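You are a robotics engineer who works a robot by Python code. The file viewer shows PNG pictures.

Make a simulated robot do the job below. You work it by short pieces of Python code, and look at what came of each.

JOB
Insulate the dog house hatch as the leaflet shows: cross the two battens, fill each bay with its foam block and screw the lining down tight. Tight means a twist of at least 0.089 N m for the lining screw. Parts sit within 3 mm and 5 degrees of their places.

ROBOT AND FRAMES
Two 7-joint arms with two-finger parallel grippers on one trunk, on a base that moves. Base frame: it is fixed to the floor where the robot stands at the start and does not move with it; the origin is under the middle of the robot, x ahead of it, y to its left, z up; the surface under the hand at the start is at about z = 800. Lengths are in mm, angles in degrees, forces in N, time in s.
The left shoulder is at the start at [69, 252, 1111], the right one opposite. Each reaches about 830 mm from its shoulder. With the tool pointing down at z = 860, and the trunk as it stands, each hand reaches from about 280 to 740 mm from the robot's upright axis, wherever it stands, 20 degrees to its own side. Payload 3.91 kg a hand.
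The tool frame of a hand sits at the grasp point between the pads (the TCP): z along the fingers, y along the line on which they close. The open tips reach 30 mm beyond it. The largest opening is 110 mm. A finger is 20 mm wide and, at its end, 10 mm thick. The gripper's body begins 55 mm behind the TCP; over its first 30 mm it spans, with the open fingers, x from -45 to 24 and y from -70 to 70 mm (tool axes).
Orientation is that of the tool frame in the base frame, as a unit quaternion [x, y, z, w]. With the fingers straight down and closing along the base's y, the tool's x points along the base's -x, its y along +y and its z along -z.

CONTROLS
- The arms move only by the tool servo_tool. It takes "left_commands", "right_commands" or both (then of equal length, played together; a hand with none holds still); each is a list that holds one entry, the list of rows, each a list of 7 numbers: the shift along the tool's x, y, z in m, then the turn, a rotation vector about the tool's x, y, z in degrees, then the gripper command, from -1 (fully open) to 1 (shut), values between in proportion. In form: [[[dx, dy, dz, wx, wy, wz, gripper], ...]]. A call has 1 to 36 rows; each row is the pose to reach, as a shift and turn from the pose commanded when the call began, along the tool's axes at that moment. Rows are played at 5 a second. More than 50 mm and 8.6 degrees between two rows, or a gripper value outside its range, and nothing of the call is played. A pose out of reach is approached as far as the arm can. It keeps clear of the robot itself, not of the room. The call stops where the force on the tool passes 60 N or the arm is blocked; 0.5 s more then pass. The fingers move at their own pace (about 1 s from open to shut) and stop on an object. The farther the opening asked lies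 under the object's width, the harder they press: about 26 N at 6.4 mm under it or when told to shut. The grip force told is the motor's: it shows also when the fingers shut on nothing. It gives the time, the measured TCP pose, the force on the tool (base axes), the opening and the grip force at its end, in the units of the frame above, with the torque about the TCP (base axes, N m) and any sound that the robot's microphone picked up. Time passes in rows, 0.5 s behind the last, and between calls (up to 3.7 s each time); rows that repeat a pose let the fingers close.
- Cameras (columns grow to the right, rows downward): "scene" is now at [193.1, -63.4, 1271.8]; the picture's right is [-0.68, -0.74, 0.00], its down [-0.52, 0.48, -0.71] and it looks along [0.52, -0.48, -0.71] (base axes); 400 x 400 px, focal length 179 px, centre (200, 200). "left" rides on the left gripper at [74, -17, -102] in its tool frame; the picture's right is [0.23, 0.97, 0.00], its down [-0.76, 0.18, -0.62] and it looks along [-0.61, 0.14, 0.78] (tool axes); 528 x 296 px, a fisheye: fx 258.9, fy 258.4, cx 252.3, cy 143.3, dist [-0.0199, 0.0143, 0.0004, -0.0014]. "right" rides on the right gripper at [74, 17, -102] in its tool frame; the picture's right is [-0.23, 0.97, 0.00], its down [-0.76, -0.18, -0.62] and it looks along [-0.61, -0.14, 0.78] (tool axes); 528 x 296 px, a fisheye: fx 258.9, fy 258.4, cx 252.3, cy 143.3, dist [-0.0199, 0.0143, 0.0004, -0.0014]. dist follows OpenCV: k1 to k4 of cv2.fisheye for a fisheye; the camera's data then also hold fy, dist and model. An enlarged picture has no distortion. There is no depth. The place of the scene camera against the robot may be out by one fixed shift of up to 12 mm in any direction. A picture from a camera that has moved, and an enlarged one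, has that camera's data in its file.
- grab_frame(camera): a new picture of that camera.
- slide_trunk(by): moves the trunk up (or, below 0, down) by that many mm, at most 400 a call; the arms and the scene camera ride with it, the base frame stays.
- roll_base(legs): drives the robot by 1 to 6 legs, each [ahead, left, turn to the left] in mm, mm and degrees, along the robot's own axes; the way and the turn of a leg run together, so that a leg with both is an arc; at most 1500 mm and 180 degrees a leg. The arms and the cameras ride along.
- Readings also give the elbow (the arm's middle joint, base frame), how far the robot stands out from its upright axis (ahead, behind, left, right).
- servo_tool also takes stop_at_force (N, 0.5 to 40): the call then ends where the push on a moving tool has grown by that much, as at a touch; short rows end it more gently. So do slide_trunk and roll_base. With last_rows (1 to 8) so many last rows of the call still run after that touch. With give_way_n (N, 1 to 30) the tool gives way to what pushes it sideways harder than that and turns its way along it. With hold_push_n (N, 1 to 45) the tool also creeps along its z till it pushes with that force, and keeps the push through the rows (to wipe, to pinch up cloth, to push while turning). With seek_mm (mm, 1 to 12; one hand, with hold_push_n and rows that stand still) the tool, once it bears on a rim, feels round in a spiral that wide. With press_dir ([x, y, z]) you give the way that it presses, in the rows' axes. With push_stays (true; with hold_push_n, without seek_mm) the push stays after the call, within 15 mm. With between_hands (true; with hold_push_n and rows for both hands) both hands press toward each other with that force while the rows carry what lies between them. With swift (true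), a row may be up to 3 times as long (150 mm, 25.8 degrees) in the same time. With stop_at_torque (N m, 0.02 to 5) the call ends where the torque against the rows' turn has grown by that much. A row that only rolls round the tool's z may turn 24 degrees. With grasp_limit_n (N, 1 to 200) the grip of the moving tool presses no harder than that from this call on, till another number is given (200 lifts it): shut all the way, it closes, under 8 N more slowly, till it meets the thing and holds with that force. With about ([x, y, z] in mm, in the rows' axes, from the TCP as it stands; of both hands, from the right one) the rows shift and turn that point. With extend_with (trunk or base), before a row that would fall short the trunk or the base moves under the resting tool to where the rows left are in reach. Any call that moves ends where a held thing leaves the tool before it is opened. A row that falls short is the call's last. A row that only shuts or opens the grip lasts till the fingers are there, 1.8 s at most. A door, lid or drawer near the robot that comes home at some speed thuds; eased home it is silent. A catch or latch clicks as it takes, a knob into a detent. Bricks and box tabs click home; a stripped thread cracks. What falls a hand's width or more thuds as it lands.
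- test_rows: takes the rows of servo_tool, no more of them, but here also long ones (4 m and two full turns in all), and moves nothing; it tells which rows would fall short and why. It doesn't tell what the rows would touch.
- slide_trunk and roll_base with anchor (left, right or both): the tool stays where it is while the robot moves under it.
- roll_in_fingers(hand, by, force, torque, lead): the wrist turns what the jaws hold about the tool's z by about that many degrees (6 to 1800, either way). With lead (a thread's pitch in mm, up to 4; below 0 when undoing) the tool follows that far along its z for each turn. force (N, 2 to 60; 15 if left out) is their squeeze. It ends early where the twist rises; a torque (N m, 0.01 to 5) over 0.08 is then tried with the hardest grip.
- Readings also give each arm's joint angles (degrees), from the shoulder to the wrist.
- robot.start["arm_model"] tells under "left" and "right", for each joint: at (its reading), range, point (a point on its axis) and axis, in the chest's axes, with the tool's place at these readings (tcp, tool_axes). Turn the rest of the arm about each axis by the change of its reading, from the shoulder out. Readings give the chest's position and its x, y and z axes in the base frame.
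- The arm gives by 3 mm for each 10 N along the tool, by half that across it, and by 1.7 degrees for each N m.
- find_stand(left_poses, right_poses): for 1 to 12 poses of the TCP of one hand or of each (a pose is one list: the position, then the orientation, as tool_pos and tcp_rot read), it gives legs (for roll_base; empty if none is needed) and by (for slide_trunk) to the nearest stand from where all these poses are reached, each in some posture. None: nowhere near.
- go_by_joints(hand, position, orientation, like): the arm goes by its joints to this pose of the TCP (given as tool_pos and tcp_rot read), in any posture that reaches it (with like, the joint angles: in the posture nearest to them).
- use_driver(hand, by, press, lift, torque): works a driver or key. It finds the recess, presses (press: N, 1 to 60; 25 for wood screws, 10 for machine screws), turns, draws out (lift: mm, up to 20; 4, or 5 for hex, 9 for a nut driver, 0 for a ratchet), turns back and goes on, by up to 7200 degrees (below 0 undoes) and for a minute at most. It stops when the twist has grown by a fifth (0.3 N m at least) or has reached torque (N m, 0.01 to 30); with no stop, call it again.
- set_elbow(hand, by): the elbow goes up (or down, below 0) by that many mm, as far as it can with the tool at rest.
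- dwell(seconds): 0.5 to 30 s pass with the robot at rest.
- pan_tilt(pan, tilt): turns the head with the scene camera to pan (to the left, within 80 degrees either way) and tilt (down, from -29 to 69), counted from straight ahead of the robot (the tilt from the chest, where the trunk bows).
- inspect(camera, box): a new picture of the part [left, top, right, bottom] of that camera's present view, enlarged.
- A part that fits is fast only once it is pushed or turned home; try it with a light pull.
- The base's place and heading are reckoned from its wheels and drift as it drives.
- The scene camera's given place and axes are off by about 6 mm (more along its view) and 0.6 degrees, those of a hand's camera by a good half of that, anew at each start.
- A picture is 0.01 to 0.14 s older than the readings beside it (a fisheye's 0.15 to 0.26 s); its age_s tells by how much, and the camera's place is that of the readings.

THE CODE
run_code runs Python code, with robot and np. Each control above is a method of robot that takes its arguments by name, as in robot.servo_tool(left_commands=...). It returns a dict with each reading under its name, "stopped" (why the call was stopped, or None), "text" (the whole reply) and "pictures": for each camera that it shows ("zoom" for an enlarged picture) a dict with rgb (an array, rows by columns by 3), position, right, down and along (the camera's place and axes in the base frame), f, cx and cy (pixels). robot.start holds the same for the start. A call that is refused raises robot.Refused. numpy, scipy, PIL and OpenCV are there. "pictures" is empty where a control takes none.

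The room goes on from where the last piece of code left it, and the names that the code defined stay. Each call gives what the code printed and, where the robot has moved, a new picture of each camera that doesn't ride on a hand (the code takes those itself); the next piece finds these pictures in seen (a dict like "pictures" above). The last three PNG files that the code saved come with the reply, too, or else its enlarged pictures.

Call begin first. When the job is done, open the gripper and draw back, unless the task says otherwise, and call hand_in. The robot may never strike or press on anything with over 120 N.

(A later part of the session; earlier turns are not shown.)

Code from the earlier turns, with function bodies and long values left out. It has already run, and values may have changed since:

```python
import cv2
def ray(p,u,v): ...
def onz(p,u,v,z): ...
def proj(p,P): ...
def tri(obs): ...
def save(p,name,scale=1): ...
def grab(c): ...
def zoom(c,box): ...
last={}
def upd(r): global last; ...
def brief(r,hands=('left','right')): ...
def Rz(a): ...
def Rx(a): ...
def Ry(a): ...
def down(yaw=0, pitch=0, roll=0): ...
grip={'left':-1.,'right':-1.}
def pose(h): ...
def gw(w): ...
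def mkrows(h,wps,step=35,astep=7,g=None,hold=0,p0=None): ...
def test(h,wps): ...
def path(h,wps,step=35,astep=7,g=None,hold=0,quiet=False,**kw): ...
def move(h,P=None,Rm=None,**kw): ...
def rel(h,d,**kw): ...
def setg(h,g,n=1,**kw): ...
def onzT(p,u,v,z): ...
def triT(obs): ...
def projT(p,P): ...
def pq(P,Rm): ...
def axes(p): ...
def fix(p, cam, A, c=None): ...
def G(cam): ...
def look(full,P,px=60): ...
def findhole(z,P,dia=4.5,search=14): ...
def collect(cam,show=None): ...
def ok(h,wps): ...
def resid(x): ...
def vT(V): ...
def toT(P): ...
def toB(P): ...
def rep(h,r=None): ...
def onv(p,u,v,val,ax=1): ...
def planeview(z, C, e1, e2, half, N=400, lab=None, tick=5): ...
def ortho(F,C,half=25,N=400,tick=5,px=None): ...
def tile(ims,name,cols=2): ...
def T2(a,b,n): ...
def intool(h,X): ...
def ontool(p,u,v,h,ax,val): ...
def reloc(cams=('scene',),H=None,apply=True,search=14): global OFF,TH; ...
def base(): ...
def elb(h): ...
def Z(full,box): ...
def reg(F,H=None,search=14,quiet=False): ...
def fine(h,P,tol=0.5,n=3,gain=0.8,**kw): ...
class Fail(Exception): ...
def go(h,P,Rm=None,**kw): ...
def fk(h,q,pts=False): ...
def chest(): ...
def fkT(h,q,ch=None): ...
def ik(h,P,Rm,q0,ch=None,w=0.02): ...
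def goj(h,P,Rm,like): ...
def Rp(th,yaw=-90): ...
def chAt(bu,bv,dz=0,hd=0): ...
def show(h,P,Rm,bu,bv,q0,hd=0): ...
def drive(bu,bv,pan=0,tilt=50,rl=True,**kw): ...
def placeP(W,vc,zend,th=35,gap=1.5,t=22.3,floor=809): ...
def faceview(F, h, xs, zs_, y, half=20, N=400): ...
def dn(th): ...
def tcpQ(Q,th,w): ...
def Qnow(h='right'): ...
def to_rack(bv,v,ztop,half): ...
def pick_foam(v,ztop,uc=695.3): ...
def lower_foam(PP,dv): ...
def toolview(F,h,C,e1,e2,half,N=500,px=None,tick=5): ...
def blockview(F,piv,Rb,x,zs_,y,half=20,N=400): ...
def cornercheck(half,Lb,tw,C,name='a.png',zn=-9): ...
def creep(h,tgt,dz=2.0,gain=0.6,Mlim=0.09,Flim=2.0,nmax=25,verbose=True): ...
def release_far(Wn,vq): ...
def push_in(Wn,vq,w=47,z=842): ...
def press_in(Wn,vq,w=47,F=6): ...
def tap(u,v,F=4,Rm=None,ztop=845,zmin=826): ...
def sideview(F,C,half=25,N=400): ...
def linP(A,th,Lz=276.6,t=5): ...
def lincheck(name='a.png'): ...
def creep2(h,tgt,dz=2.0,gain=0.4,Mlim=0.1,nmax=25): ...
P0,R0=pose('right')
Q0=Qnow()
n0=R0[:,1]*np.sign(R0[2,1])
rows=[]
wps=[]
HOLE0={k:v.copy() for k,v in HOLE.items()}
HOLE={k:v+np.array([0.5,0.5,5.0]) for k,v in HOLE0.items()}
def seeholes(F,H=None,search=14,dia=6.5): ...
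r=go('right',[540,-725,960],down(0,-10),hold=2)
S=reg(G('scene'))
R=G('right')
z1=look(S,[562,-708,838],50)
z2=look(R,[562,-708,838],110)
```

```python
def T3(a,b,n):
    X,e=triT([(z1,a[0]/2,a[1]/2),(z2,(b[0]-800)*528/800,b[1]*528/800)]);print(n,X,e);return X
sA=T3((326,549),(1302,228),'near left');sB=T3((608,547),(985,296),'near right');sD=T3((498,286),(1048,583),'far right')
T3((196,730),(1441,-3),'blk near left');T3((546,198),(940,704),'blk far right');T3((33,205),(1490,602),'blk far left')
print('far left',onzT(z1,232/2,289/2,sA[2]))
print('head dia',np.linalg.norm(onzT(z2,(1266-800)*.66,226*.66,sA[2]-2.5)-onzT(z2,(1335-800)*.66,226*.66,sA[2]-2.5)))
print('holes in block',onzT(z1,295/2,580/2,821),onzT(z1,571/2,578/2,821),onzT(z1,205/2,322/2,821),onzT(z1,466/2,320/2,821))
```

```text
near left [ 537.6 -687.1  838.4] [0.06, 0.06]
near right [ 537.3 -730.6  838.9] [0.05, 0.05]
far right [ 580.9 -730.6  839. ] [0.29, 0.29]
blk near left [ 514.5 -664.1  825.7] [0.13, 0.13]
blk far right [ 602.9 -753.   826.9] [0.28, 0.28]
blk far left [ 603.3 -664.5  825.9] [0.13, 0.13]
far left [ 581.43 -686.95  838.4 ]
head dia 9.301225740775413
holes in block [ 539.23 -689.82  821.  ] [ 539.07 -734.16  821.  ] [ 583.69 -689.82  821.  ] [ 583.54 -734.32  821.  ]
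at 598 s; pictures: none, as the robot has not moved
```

```python
import time
SCR={'a':np.array([537.6,-687.1,838.7]),'b':np.array([537.4,-730.6,838.7]),'c':np.array([581.4,-687.0,838.7]),'d':np.array([581.0,-730.6,838.7])}
s_=SCR['a']
r=go('right',s_+[0,0,45],down(0),g=gw(22),hold=2,step=20)
R=G('right');i1=ortho(R,s_,15)
fine('right',s_+[0,0,40],tol=0.6,n=2)
r=rel('right',[0,0,-28],step=1.5,hold=1,stop_at_force=3)
zblk=pose('right')[0][2]-30;print('block tip z',zblk)
r=rel('right',[0,0,7],step=3,hold=2)
R=G('right');S=G('scene');P,Rm=pose('right')
tile([i1,ortho(R,[P[0],P[1],838.7],15),look(R,s_,70),look(S,s_,50)],'a.png')
```

```text
right T=[ 537.2 -687.9  884. ] yaw=0.1 pitch=-0.5 roll=0.1 F=[0.5 0.5 0.6] M=[-0.   -0.02 -0.02] w=22.1 ff=0.0 t=599.6
  * right joints allow a turn about the tool's z of: [90.0, -240.0]
right T=[ 538.9 -688.3  879.7] yaw=0.1 pitch=-0.5 roll=0.1 F=[ 0.1 -0.5 -0.2] M=[-0.02 -0.05  0.02] w=22.1 ff=0.0 t=600.7
right T=[ 539.  -689.7  855.1] yaw=0.1 pitch=-0.5 roll=0.1 F=[-0.  -0.5  0. ] M=[-0.01 -0.    0.  ] w=22.1 ff=0.3 t=605.2 STOP=stopped in row 20 (right hand): the force on the tool changed by as much as was asked; the commanded pose now lies on the row's line, as far along as the tool got
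  * right joints allow a turn about the tool's z of: [100.0, -240.0] | stopped in row 20 (right hand): the force on the tool changed by as much as was asked; the commanded pose now lies on the row's line, as far along as the tool got
block tip z 825.0999999999999
right T=[ 538.8 -689.3  859.3] yaw=0.1 pitch=-0.5 roll=0.1 F=[-0.1 -0.1 -0.6] M=[-0.01  0.04  0.  ] w=22.1 ff=0.0 t=606.9
  * right joints allow a turn about the tool's z of: [100.0, -240.0]
at 607 s; pictures: scene, a.png
```

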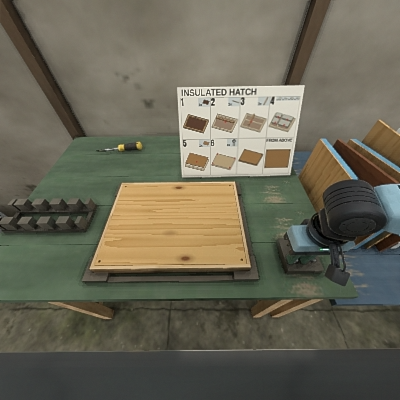

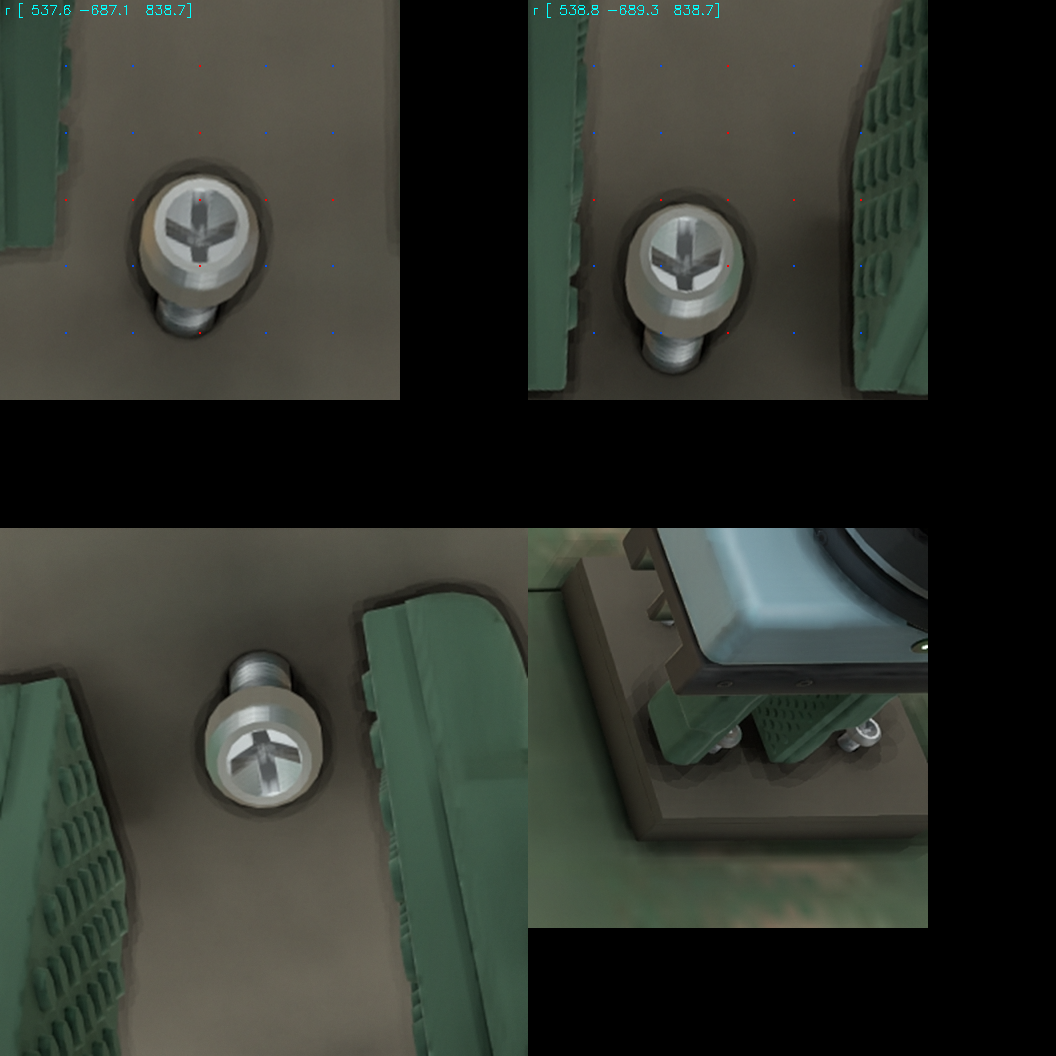

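```python
def screwview(name='a.png',extra=()):
    R=G('right');P,Rm=pose('right')
    C=P+Rm@np.array([0,0,30]);z=look(R,C,70)
    im1=planeview(z,P+Rm@np.array([0,0,24]),-Rm[:,1],-Rm[:,0],15,450,'top z24')
    tile([z,im1]+list(extra),name,2+len(extra));return R
fine('right',[535.6,-686.1,861.8],tol=0.5,n=4,gain=0.7)
r=setg('right',1.0,n=3,grasp_limit_n=15)
R=G('right');P,Rm=pose('right');i0=look(R,P+Rm@np.array([0,0,30]),70)
r=rel('right',[0,0,25],step=2.5,hold=1,stop_at_force=6)
R=screwview(extra=[i0])
```

```text
right T=[ 535.4 -684.7  861.7] yaw=0.1 pitch=-0.5 roll=0.1 F=[-0.2 -0.4  0. ] M=[-0.01 -0.04  0.03] w=22.1 ff=0.0 t=609.2
right T=[ 535.4 -684.7  861.8] yaw=0.1 pitch=-0.5 roll=0.1 F=[-0.  -0.5  0.1] M=[0.02 0.01 0.01] w=7.9 ff=15.5 t=610.8
  * right joints allow a turn about the tool's z of: [100.0, -240.0]
right T=[ 535.8 -687.5  887.2] yaw=0.1 pitch=-0.5 roll=0.1 F=[-0.8  0.  -0.2] M=[-0.02  0.    0.03] w=7.8 ff=15.6 t=613.2
  * right joints allow a turn about the tool's z of: [90.0, -240.0]
at 613 s; pictures: scene, a.png
```

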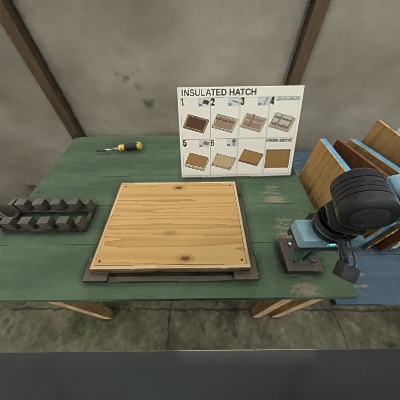

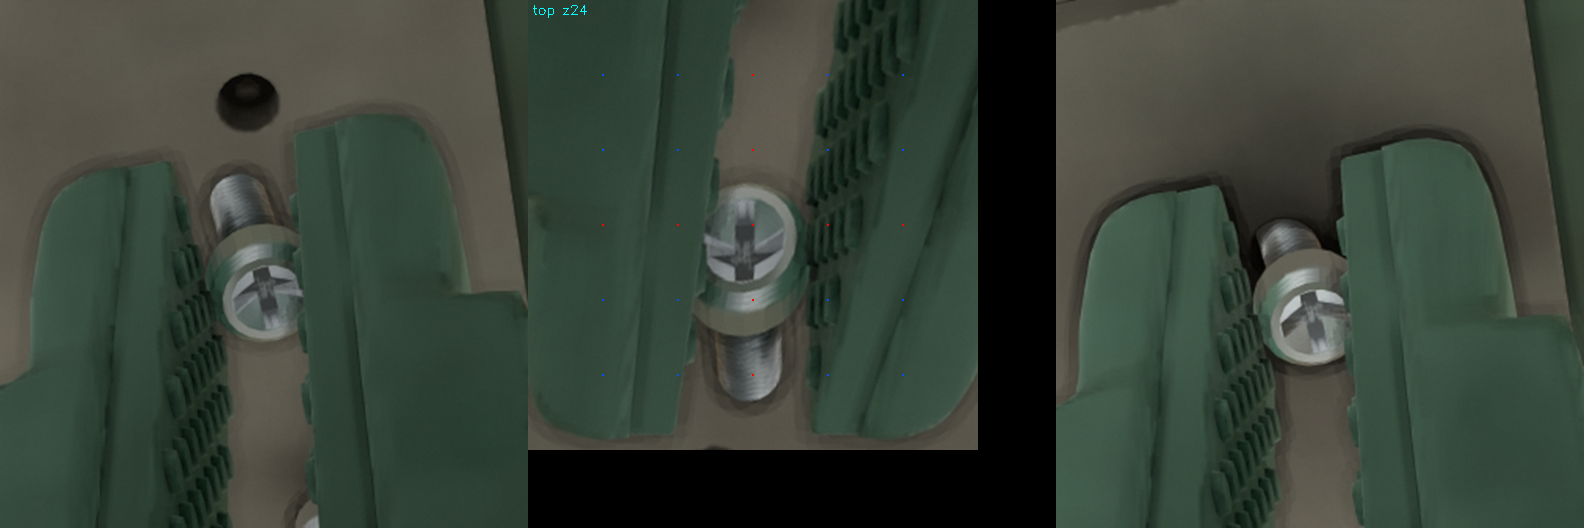

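```python
r=go('right',[560,-600,1020],down(0),quiet=True)
r=go('right',[620,-460,1170],down(0),hold=2)
upd(robot.pan_tilt(pan=0,tilt=25))
def sideS(ax):
    S=G('scene');P,Rm=pose('right');C=P+Rm@np.array([0,0,32]);z=look(S,C,50)
    return planeview(z,C,-Rm[:,1] if ax=='y' else Rm[:,0],-Rm[:,2],20,600,ax)
i1=sideS('y')
r=go('right',[620,-460,1170],down(90),hold=2)
i2=sideS('x');tile([i1,i2],'a.png')
```

```text
right T=[ 618.1 -459.3 1168. ] yaw=0.1 pitch=-0.1 roll=0.1 F=[-0.5  0.1  0.4] M=[0.02 0.03 0.02] w=7.8 ff=15.0 t=617.1
  * right joints allow a turn about the tool's z of: [110.0, -250.0]
right T=[ 619.7 -460.  1171.6] yaw=90.0 pitch=-0.1 roll=-0.1 F=[-0.5  0.4  0.5] M=[ 0.02  0.03 -0.01] w=7.8 ff=15.1 t=621.4
  * right joints allow a turn about the tool's z of: [200.0, -160.0]
at 621 s; pictures: scene, a.png
```

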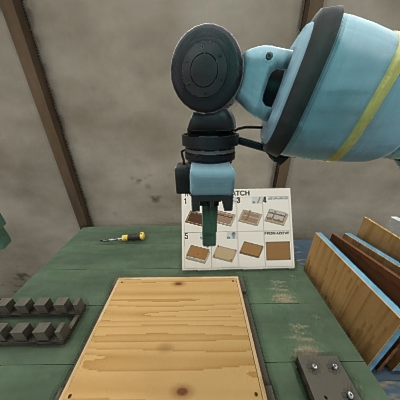

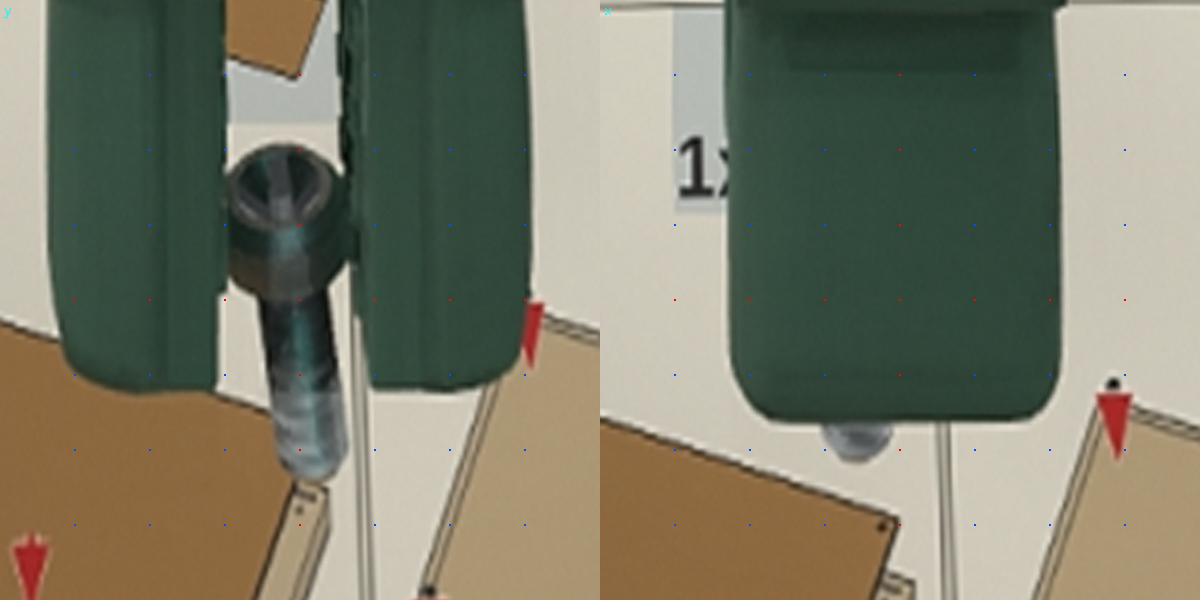

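```python
upd(robot.pan_tilt(pan=0,tilt=50))
r=go('right',[580,-520,1020],down(0),quiet=True)
H=HOLE['NR']
r=go('right',[H[0]-2,H[1]+1.5,900],down(0),hold=1,quiet=True,step=25)
r=go('right',[H[0]-2,H[1]+1.5,882],down(0),hold=2,step=5,stop_at_force=2)
def holeview(H,name='a.png'):
    R=G('right');S=G('scene')
    tile([ortho(R,H,12,480),ortho(S,H,12,480)],name)
holeview(H)
```

```text
right T=[ 538.3 -550.3  879.6] yaw=-0.2 pitch=-0.0 roll=0.1 F=[ 0.5  0.2 -0.6] M=[ 0.02 -0.03 -0.02] w=7.8 ff=15.2 t=628.9
  * right joints allow a turn about the tool's z of: [70.0, -260.0]
at 629 s; pictures: scene, a.png
```

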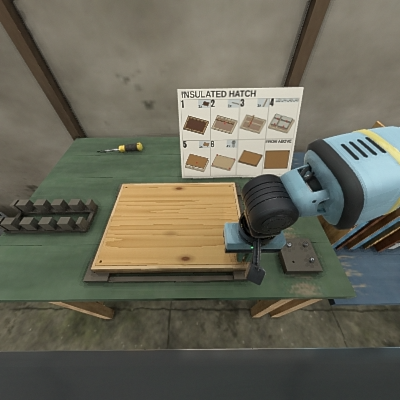

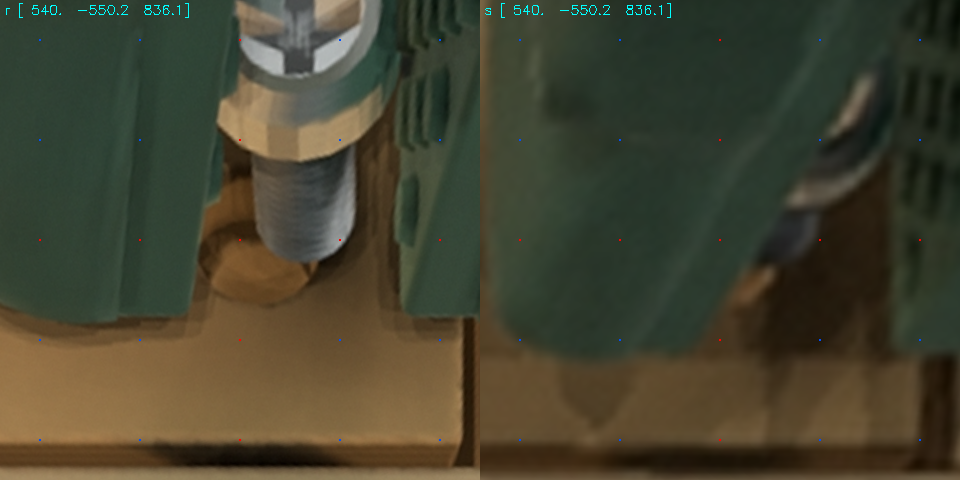

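```python
r=rel('right',[-0.6,2.4,0.3],hold=2)
holeview(H)
```

```text
right T=[ 537.3 -547.8  881. ] yaw=-0.2 pitch=-0.0 roll=0.1 F=[-0.2  0.6  0. ] M=[-0.03 -0.    0.01] w=7.8 ff=15.6 t=629.6
  * right joints allow a turn about the tool's z of: [70.0, -260.0]
at 630 s; pictures: scene, a.png
```

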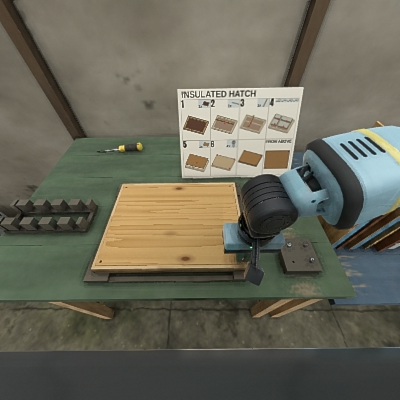

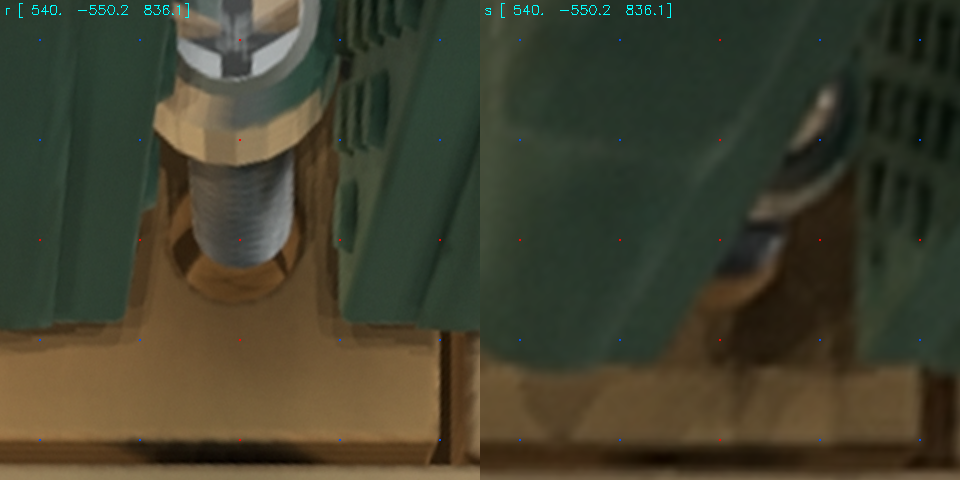

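```python
r=rel('right',[0.2,0,-13],step=0.8,hold=1,stop_at_force=2.5)
holeview(H)
```

```text
right T=[ 536.4 -548.9  872.8] yaw=-0.2 pitch=-0.0 roll=0.1 F=[ 0.7 -0.1  0.9] M=[-0.03 -0.03  0.  ] w=7.8 ff=15.3 t=632.7 STOP=stopped in row 13 (right hand): the force on the tool changed by as much as was asked; the commanded pose now lies on the row's line, as far along as the tool got
  * right joints allow a turn about the tool's z of: [70.0, -260.0] | stopped in row 13 (right hand): the force on the tool changed by as much as was asked; the commanded pose now lies on the row's line, as far along as the tool got
at 633 s; pictures: scene, a.png
```

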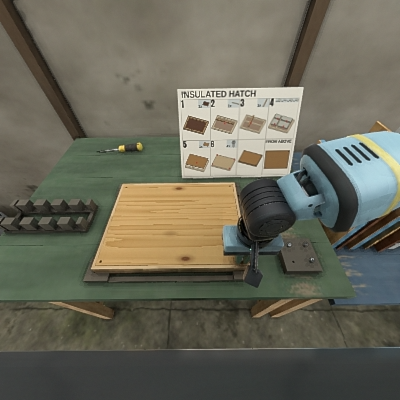

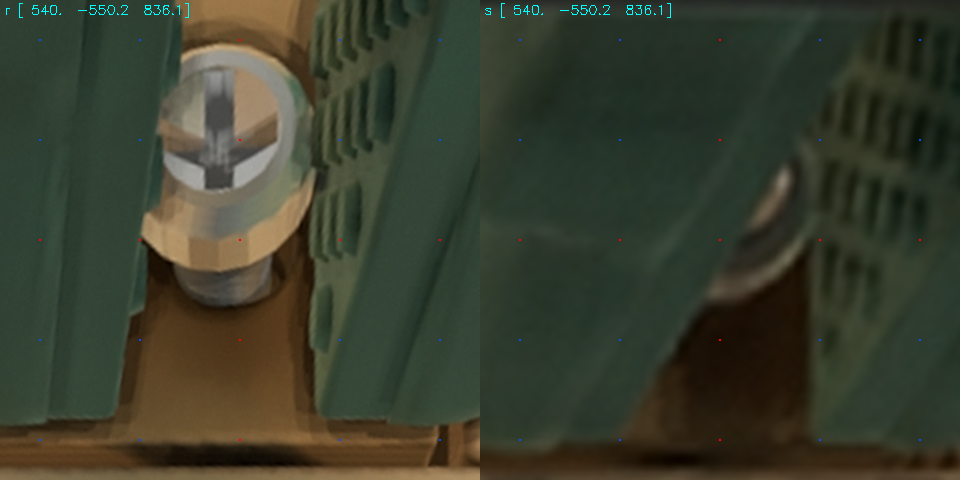

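```python
r=rel('right',[2.6,-1.3,0],step=0.7,hold=2)
def holeview2(H,name='a.png'):
    R=G('right');S=G('scene');P,Rm=pose('right');z=look(R,P+Rm@np.array([0,0,30]),70)
    tile([ortho(R,H,12,480),planeview(z,P+Rm@np.array([0,0,24]),-Rm[:,1],-Rm[:,0],12,480,'top z24'),ortho(S,H,12,480)],name,3)
holeview2(H)
```

```text
right T=[ 538.8 -550.1  871.3] yaw=-0.2 pitch=-0.2 roll=-0.0 F=[-3.7 -2.6 -0.4] M=[-0.03  0.07  0.  ] w=7.9 ff=15.2 t=634.1
  * right joints allow a turn about the tool's z of: [80.0, -260.0]
at 634 s; pictures: scene, a.png
```

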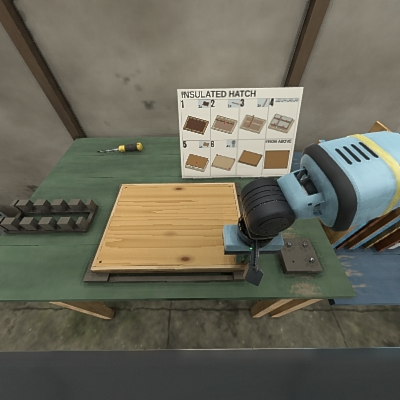

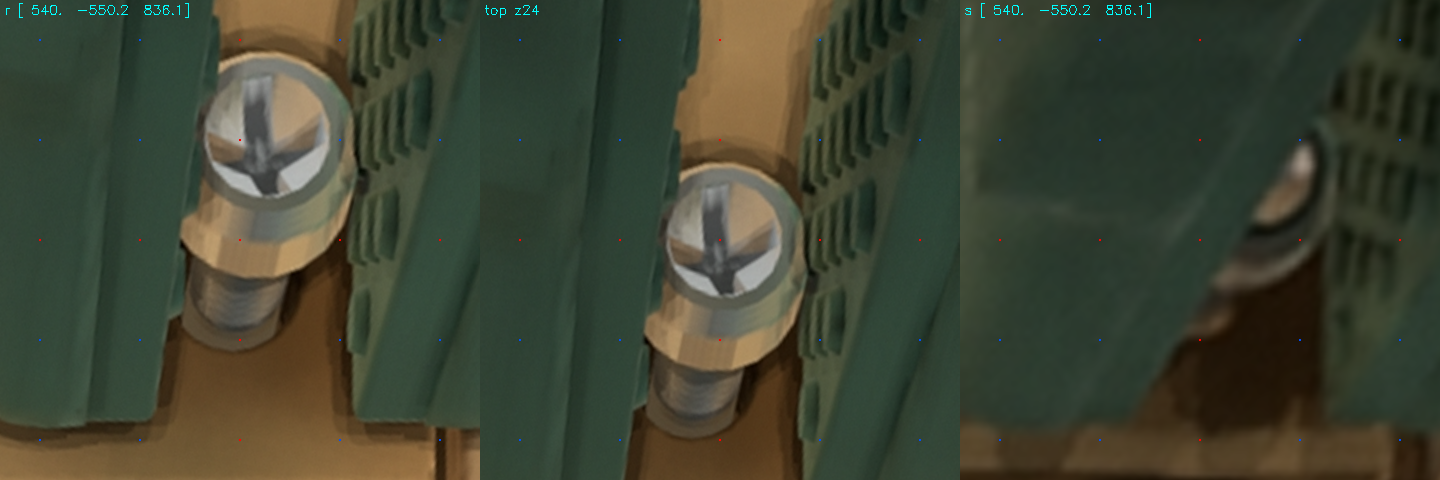

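```python
r=upd(robot.dwell(seconds=1));rep('right',r)
R=G('right');S=G('scene');P,Rm=pose('right')
z=look(R,P+Rm@np.array([0,0,36]),50)
tile([ortho(R,H,24,600),cv2.resize(z['rgb'],(600,600)),ortho(S,H,24,600)],'a.png',3)
reloc(apply=False)
```

```text
right T=[ 538.8 -550.2  871.3] yaw=-0.2 pitch=-0.2 roll=-0.0 F=[-3.7 -1.8 -0.7] M=[-0.03  0.08 -0.04] w=7.9 ff=15.6 t=635.1
scene NL [-1.23  0.32]; scene FL [-1.28 -0.09]; scene FR [-0.99  0.42]; dth 0.016 shift [-1.17  0.22]
at 635 s; pictures: scene, a.png
```

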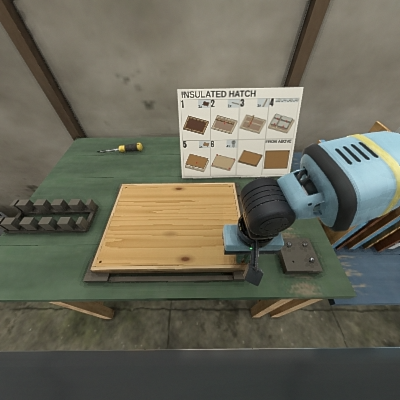

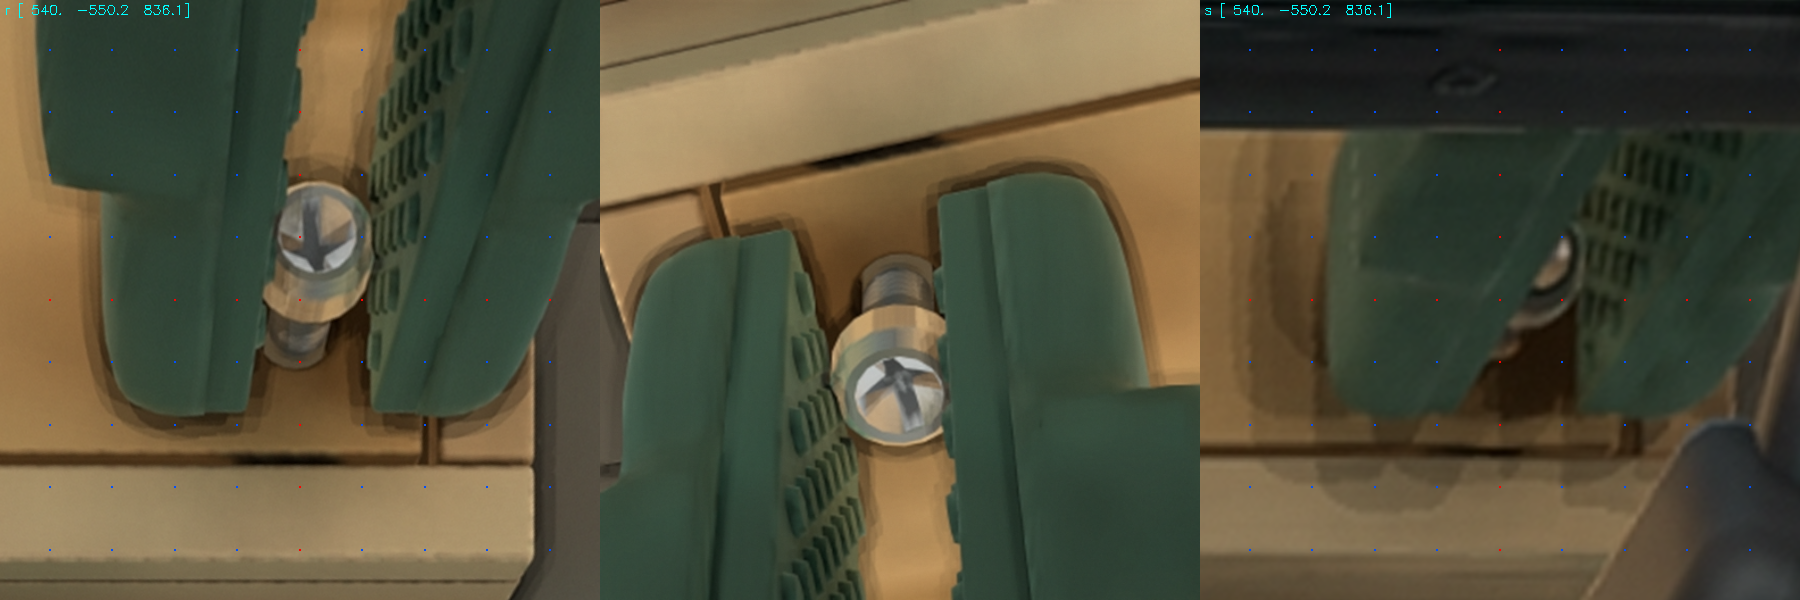

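```python
tile([ortho(S,SCR['b'],12,400),ortho(S,SCR['d'],12,400),ortho(S,[520,-175,825],30,400),ortho(S,[820,-170,825],30,400)],'a.png',2);print(last['robot x, y, heading'],base())
```

```text
[1.8, -474.0, -21.2] (array([ 169.2, -444.7]), np.float64(-0.04))
at 635 s; pictures: a.png
```

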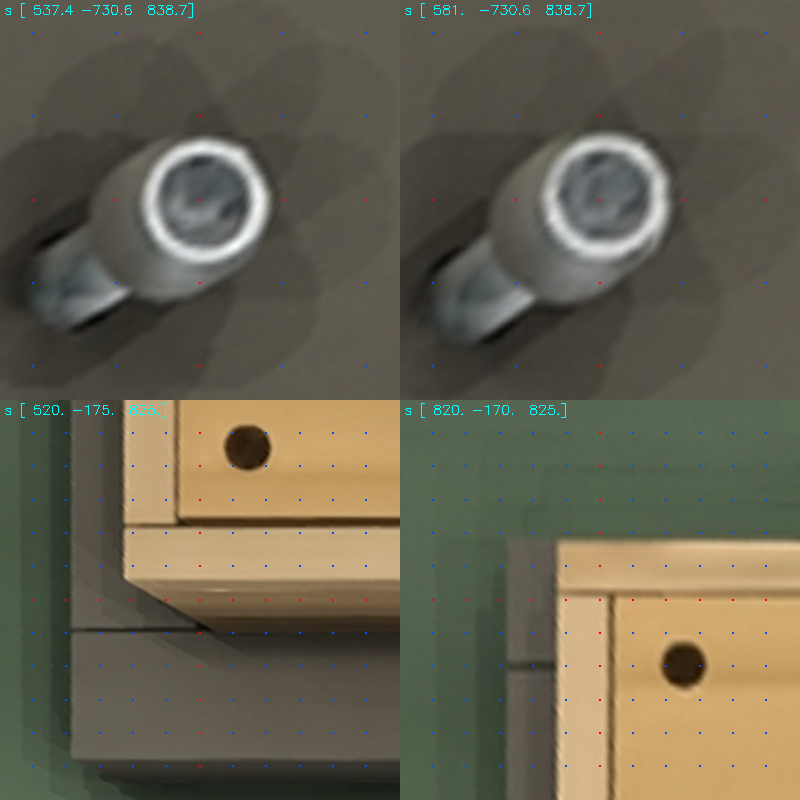

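```python
reloc()
r=rel('right',[-0.8,-0.4,0],hold=3)
r=upd(robot.roll_in_fingers(hand='right',by=360,force=15,lead=0.8));grip['right']=gw(last['right_width']);rep('right',r)
holeview2(H)
```

```text
scene NL [-1.23  0.32]; scene FL [-1.28 -0.09]; scene FR [-0.99  0.42]; dth 0.016 shift [-1.17  0.22]
right T=[ 540.  -550.3  873.7] yaw=-0.1 pitch=-0.0 roll=0.0 F=[-0.2 -0.7 -0.1] M=[-0.01  0.04 -0.01] w=7.9 ff=15.6 t=636.0
  * right joints allow a turn about the tool's z of: [80.0, -260.0]
right T=[ 538.9 -550.4  872.7] yaw=-0.1 pitch=-0.0 roll=0.1 F=[-0.4  0.5 -1.2] M=[ 0.03 -0.03  0.02] w=15.1 ff=0.0 t=658.9
  * fingers rolled: 360.0 | strokes: 3
at 659 s; pictures: scene, a.png
```

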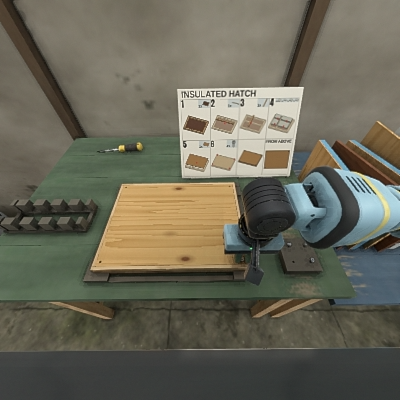

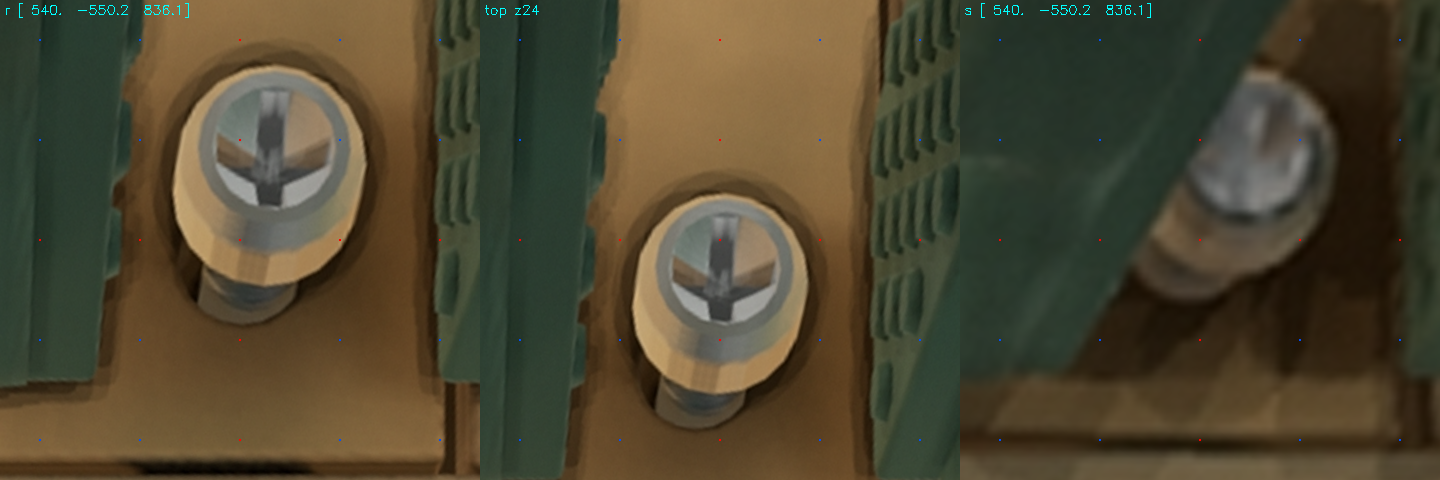

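```python
t0=time.time()
r=rel('right',[-0.7,0,0.3],hold=2,quiet=True)
r=upd(robot.roll_in_fingers(hand='right',by=1800,force=15,lead=0.8));grip['right']=gw(last['right_width']);rep('right',r)
holeview2(H);print(time.time()-t0)
```

```text
right T=[ 540.6 -551.   865.8] yaw=-71.4 pitch=0.2 roll=0.2 F=[0.2 0.2 0. ] M=[ 0.03  0.   -0.01] w=14.4 ff=0.1 t=720.2
  * fingers rolled: 1150.0 | strokes: 7
79.68947887420654
at 720 s; pictures: scene, a.png
```

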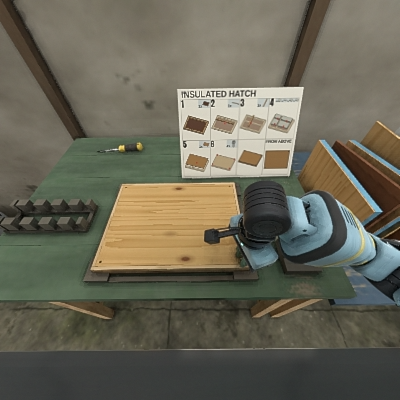

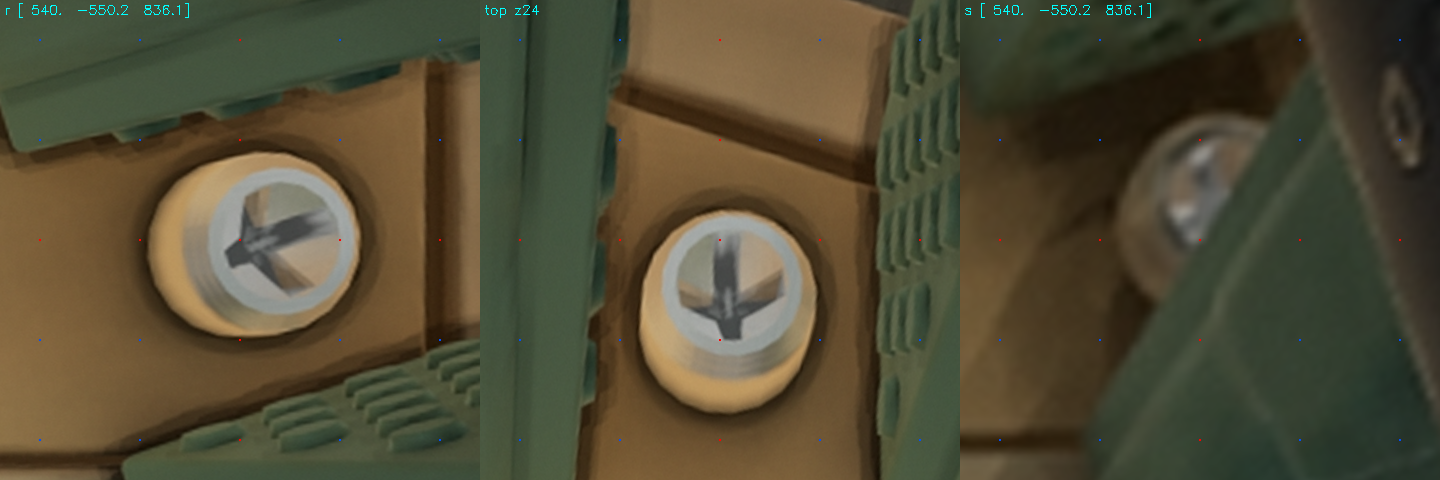

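```python
print({k:v for k,v in r.items() if k not in('pictures','text') and not k.startswith('left')});print(r['text'][-400:])
r=rel('right',[0,0,40],hold=1,quiet=True)
r=go('right',[500,-640,880],down(60,25),hold=2,g=gw(40))
R=G('right');save(look(R,H,50),'a.png',1.5)
S=reg(G('scene'),{k:HOLE[k] for k in('NL','FL','FR')});tile([ortho(S,H,12,480),ortho(S,HOLE['FR'],12,480)],'b.png')
```

```text
{'stopped': None, 't': 720.2, 'right_tool_pos': [308.8, -706.6, 865.8], 'right_tcp_rot': [0.723, 0.691, 0.0, 0.002], 'right_wrist_force': [0.3, 0.1, 0.0], 'right_mean force': [0.27, -0.13, 0.02], 'right_moment': [0.03, -0.01, -0.01], 'right_width': 14.4, 'right_finger_force': 0.1, 'right_joint angles': [75.7, 27.2, -60.6, 125.0, 61.8, -115.1, 152.8], 'right_elbow': [145.5, -938.9, 938.5], 'trunk travel left (down, up)': [-395.0, 119.0], 'robot x, y, heading': [1.9, -474.0, -21.2], 'stands out': [459.0, 293.0, 602.0, 454.0], 'chest position': [42.4, -490.5, 1141.6], 'chest axes': [[0.8284, -0.3234, -0.4573], [0.3637, 0.9315, 0.0], [0.426, -0.1663, 0.8893]], 'head pan, tilt': [0.1, 50.1], 'fingers rolled': 1150.0, 'strokes': 7}
.7, 27.2, -60.6, 125.0, 61.8, -115.1, 152.8]
right_elbow: [145.5, -938.9, 938.5]
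trunk travel left (down, up): [-395.0, 119.0]
robot x, y, heading: [1.9, -474.0, -21.2]
stands out: [459.0, 293.0, 602.0, 454.0]
chest position: [42.4, -490.5, 1141.6]
chest axes: [[0.8284, -0.3234, -0.4573], [0.3637, 0.9315, 0.0], [0.426, -0.1663, 0.8893]]
head pan, tilt: [0.1, 50.1]
fingers rolled: 1150.0
strokes: 7
NOT OK right hand would fall short: row 3, 4, 5 (row 3: joint 4 at its end (1 is at the shoulder); short by 4.0 mm and 3.0 degrees; the last pose is in reach with the trunk moved by 50.0 mm; with extend_with the robot looks for a place from which the rows are in reach)
Traceback (most recent call last):
  File "code120", line 4, in <module>
    r=go('right',[500,-640,880],down(60,25),hold=2,g=gw(40))
  File "code49", line 4, in go
    if not ok(h,[(P,Rm)]): raise Fail('unreachable')
                           ^^^^^^^^^^^^^^^^^^^^^^^^^
Fail: unreachable
at 721 s; pictures: scene
```

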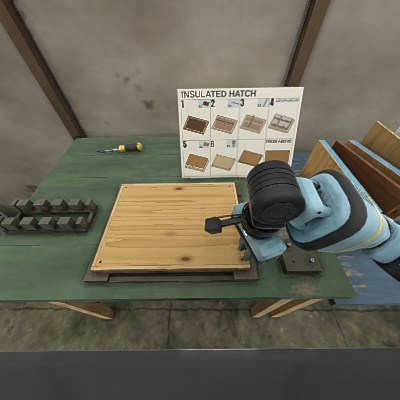

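```python
r=upd(robot.set_elbow(hand='right',by=200));rep('right',r);elb('right')
r=go('right',[560,-600,960],down(0),hold=1,g=gw(40),quiet=True);elb('right')
r=go('right',[545,-610,880],down(75,25),hold=2)
R=G('right');z=look(R,H,50)
tile([cv2.resize(z['rgb'],(600,600)),planeview(z,H,[1,0,0],[0,0,1],15,600,'side')],'a.png')
print(toT(R['position']))
```

```text
right T=[ 540.8 -552.   904.1] yaw=-71.4 pitch=0.2 roll=0.2 F=[ 0.5 -0.4  0. ] M=[ 0.01  0.   -0.03] w=14.4 ff=0.0 t=723.0
right elbow [ 528. -852. 1172.] joints [125.5, 31.7, -106.9, 126.1, 88.4, -75.9, 164.7] chest [ 214. -446. 1143.]
right elbow [ 491. -899. 1191.] joints [131.6, 41.8, -101.5, 126.4, 97.5, -81.9, 82.4] chest [ 214. -445. 1140.]
right T=[ 544.7 -608.7  879. ] yaw=75.0 pitch=24.9 roll=-0.1 F=[-0.3  0.8  0.2] M=[0. 0. 0.] w=39.7 ff=0.1 t=728.4
  * right joints allow a turn about the tool's z of: [170.0, -180.0]
[ 503.89 -710.92  942.7 ]
at 728 s; pictures: scene, a.png
```

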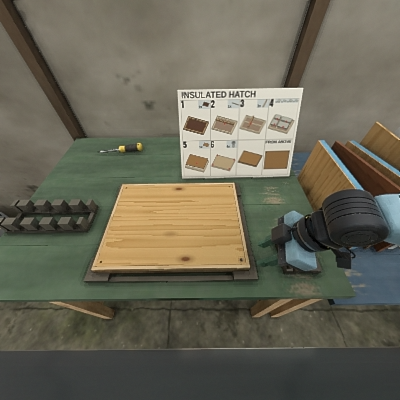

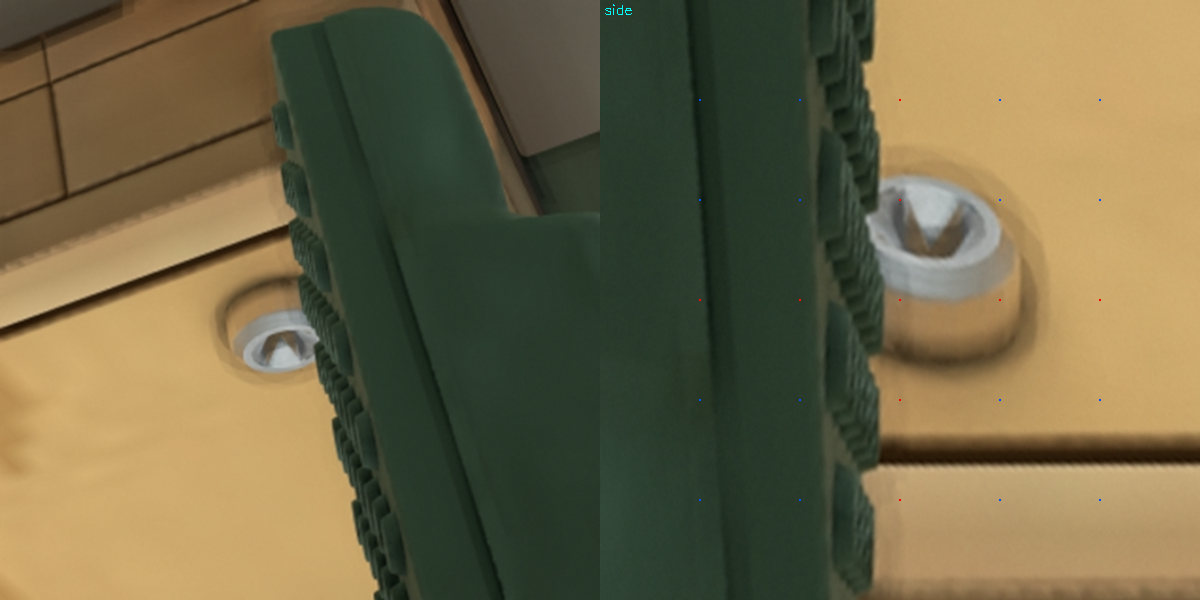

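```python
def headfind(R,P,Rm,zt,show=False):
    # centre of the head's top (dark cross inside a bright ring) by matching a stored template, in the plane tool z=zt
    z=look(R,P+Rm@np.array([0,0,zt+3]),80)
    return planeview(z,P+Rm@np.array([0,0,zt]),-Rm[:,1],-Rm[:,0],12,480,f'tool z{zt:.1f}',2)
def straddle(k,off=(0,0)):
    s_=SCR[k]+[off[0],off[1],0]
    r=go('right',[s_[0],s_[1],930],down(0),g=gw(22),hold=1,quiet=True)
    r=go('right',[s_[0],s_[1],880],down(0),hold=1,step=20,quiet=True)
    r=go('right',[s_[0],s_[1],862],down(0),hold=2,step=3,stop_at_force=3)
    P,Rm=pose('right');save(headfind(G('right'),P,Rm,P[2]-837.8),'a.png')
r=rel('right',[0,0,50],hold=1,quiet=True)
straddle('b',(-0.5,1.0));elb('right')
```

```text
right T=[ 537.7 -728.1  860.7] yaw=-0.1 pitch=0.2 roll=-0.3 F=[-0.9  0.2 -0.5] M=[ 0.03  0.04 -0.04] w=22.0 ff=0.0 t=735.1
  * right joints allow a turn about the tool's z of: [100.0, -240.0]
right elbow [ 398. -989. 1136.] joints [122.4, 65.1, -112.7, 132.0, 79.1, -75.4, 67.9] chest [ 215. -446. 1141.]
at 735 s; pictures: scene, a.png
```

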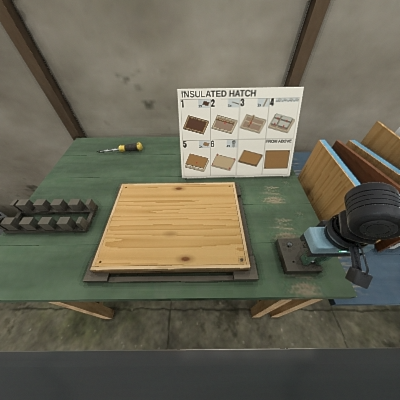

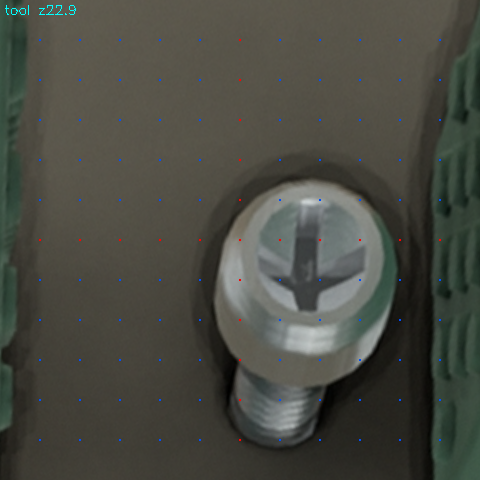

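```python
def findtop(R,C,e1,e2,half=12):
    z=look(R,C,80);N=480;k=N/2/half
    im=planeview(z,C,e1,e2,half,N,None,1000)
    g=cv2.GaussianBlur(im.astype(np.float32).mean(2),(0,0),1.5)
    gx=cv2.Sobel(g,cv2.CV_32F,1,0);gy=cv2.Sobel(g,cv2.CV_32F,0,1);m=np.hypot(gx,gy)+4
    c2=(gx*gx-gy*gy)/m**2;s2=2*gx*gy/m**2
    yy,xx=np.mgrid[-90:91,-90:91];rr=np.hypot(xx,yy)+1e-6
    best=None
    for sc in (0.96,1.0,1.04):
        w=np.exp(-((rr-2.8*k*sc)/2.0)**2)+np.exp(-((rr-3.55*k*sc)/2.0)**2);w/=w.sum()
        sco=cv2.filter2D(c2,-1,(w*(xx*xx-yy*yy)/rr**2).astype(np.float32))+cv2.filter2D(s2,-1,(w*2*xx*yy/rr**2).astype(np.float32))
        sco[:80]=0;sco[-80:]=0;sco[:,:80]=0;sco[:,-80:]=0
        j,i=np.unravel_index(sco.argmax(),sco.shape)
        if best is None or sco[j,i]>best[0]: best=(sco[j,i],i,j)
    s_,i,j=best;cv2.circle(im,(int(i),int(j)),int(3.55*k),(255,0,0),1)
    return (i+.5-N/2)/k,(N/2-j-.5)/k,float(s_),im
def headoff(ztop):
    P,Rm=pose('right');a,b,s_,im=findtop(G('right'),P+Rm@np.array([0,0,P[2]-ztop]),-Rm[:,1],-Rm[:,0])
    return -Rm[:,1]*(a+0.3)-Rm[:,0]*b,s_,im
def centre_on_head(ztop,zt,n=7):
    for i in range(n):
        e,s_,im=headoff(ztop);e[2]=zt-pose('right')[0][2];print('off',e.round(2),round(s_,2))
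        if s_<0.2: raise Fail('head not found')
        if abs(e[1])<0.4 and abs(e[0])<0.8 and abs(e[2])<1.2: break
        rel('right',e*(1.0 if np.abs(e).max()>2 else 0.6),hold=2,quiet=True)
    return im
im=centre_on_head(837.8,861.8);save(im,'a.png')
```

```text
off [-0.78 -3.92  1.1 ] 0.61
off [ 2.97 -1.28 -0.7 ] 0.63
off [-0.58 -1.12 -1.3 ] 0.6
off [-0.22  1.53  0.5 ] 0.61
off [-1.32  0.83  0.1 ] 0.61
off [-0.32  0.93  0.2 ] 0.61
off [ 0.52 -1.08  0.4 ] 0.62
at 740 s; pictures: scene, a.png
```

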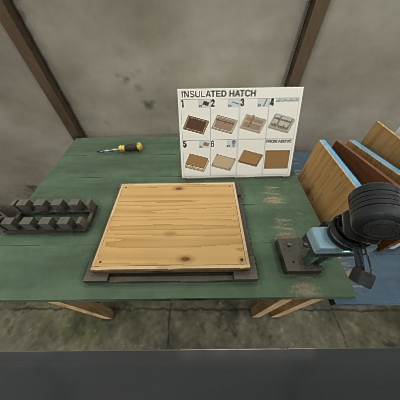

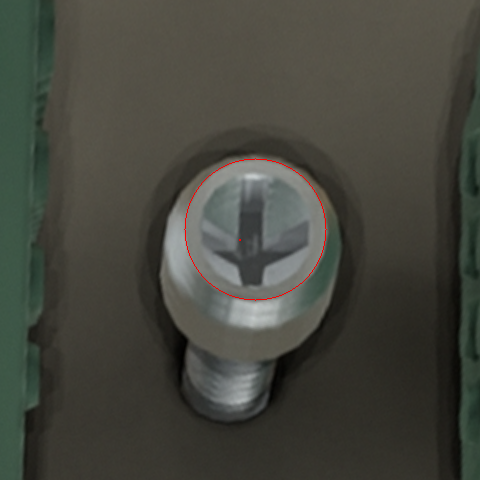

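```python
def centre_on_head(ztop,zt,n=20,tv=0.45,tu=1.0):
    for i in range(n):
        e,s_,im=headoff(ztop);e[2]=zt-pose('right')[0][2];print(e.round(1),end=' ')
        if s_<0.2: raise Fail('head not found')
        if abs(e[1])<tv and abs(e[0])<tu and abs(e[2])<1.3: print('ok');return im
        rel('right',e*(0.9 if np.abs(e).max()>2.5 else 0.5),hold=2,quiet=True)
    raise Fail('not centred')
def grip_lift():
    r=setg('right',1.0,n=3,grasp_limit_n=15)
    r=rel('right',[0,0,30],step=15,hold=1)
    R=G('right');P,Rm=pose('right');z=look(R,P+Rm@np.array([0,0,30]),70)
    return planeview(z,P+Rm@np.array([0,0,24]),-Rm[:,1],-Rm[:,0],15,600,'top z24')
im=centre_on_head(837.8,861.8)
tile([im,grip_lift()],'a.png')
```

```text
[ 1.8  0.1 -0.4] [ 1.9 -1.4  0.1] [-1.  -0.5  0.7] [-0.7  0.2 -0.5] ok
right T=[ 538.9 -732.4  862.4] yaw=-0.1 pitch=0.2 roll=-0.3 F=[-0.9  0.1  0.6] M=[0.02 0.02 0.01] w=7.9 ff=19.1 t=743.6
  * right joints allow a turn about the tool's z of: [100.0, -240.0]
right T=[ 536.5 -734.7  892. ] yaw=-0.1 pitch=0.2 roll=-0.2 F=[-0.4 -0.7  0.3] M=[-0.01 -0.01  0.01] w=7.9 ff=18.8 t=744.4
  * right joints allow a turn about the tool's z of: [100.0, -230.0]
at 744 s; pictures: scene, a.png
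```

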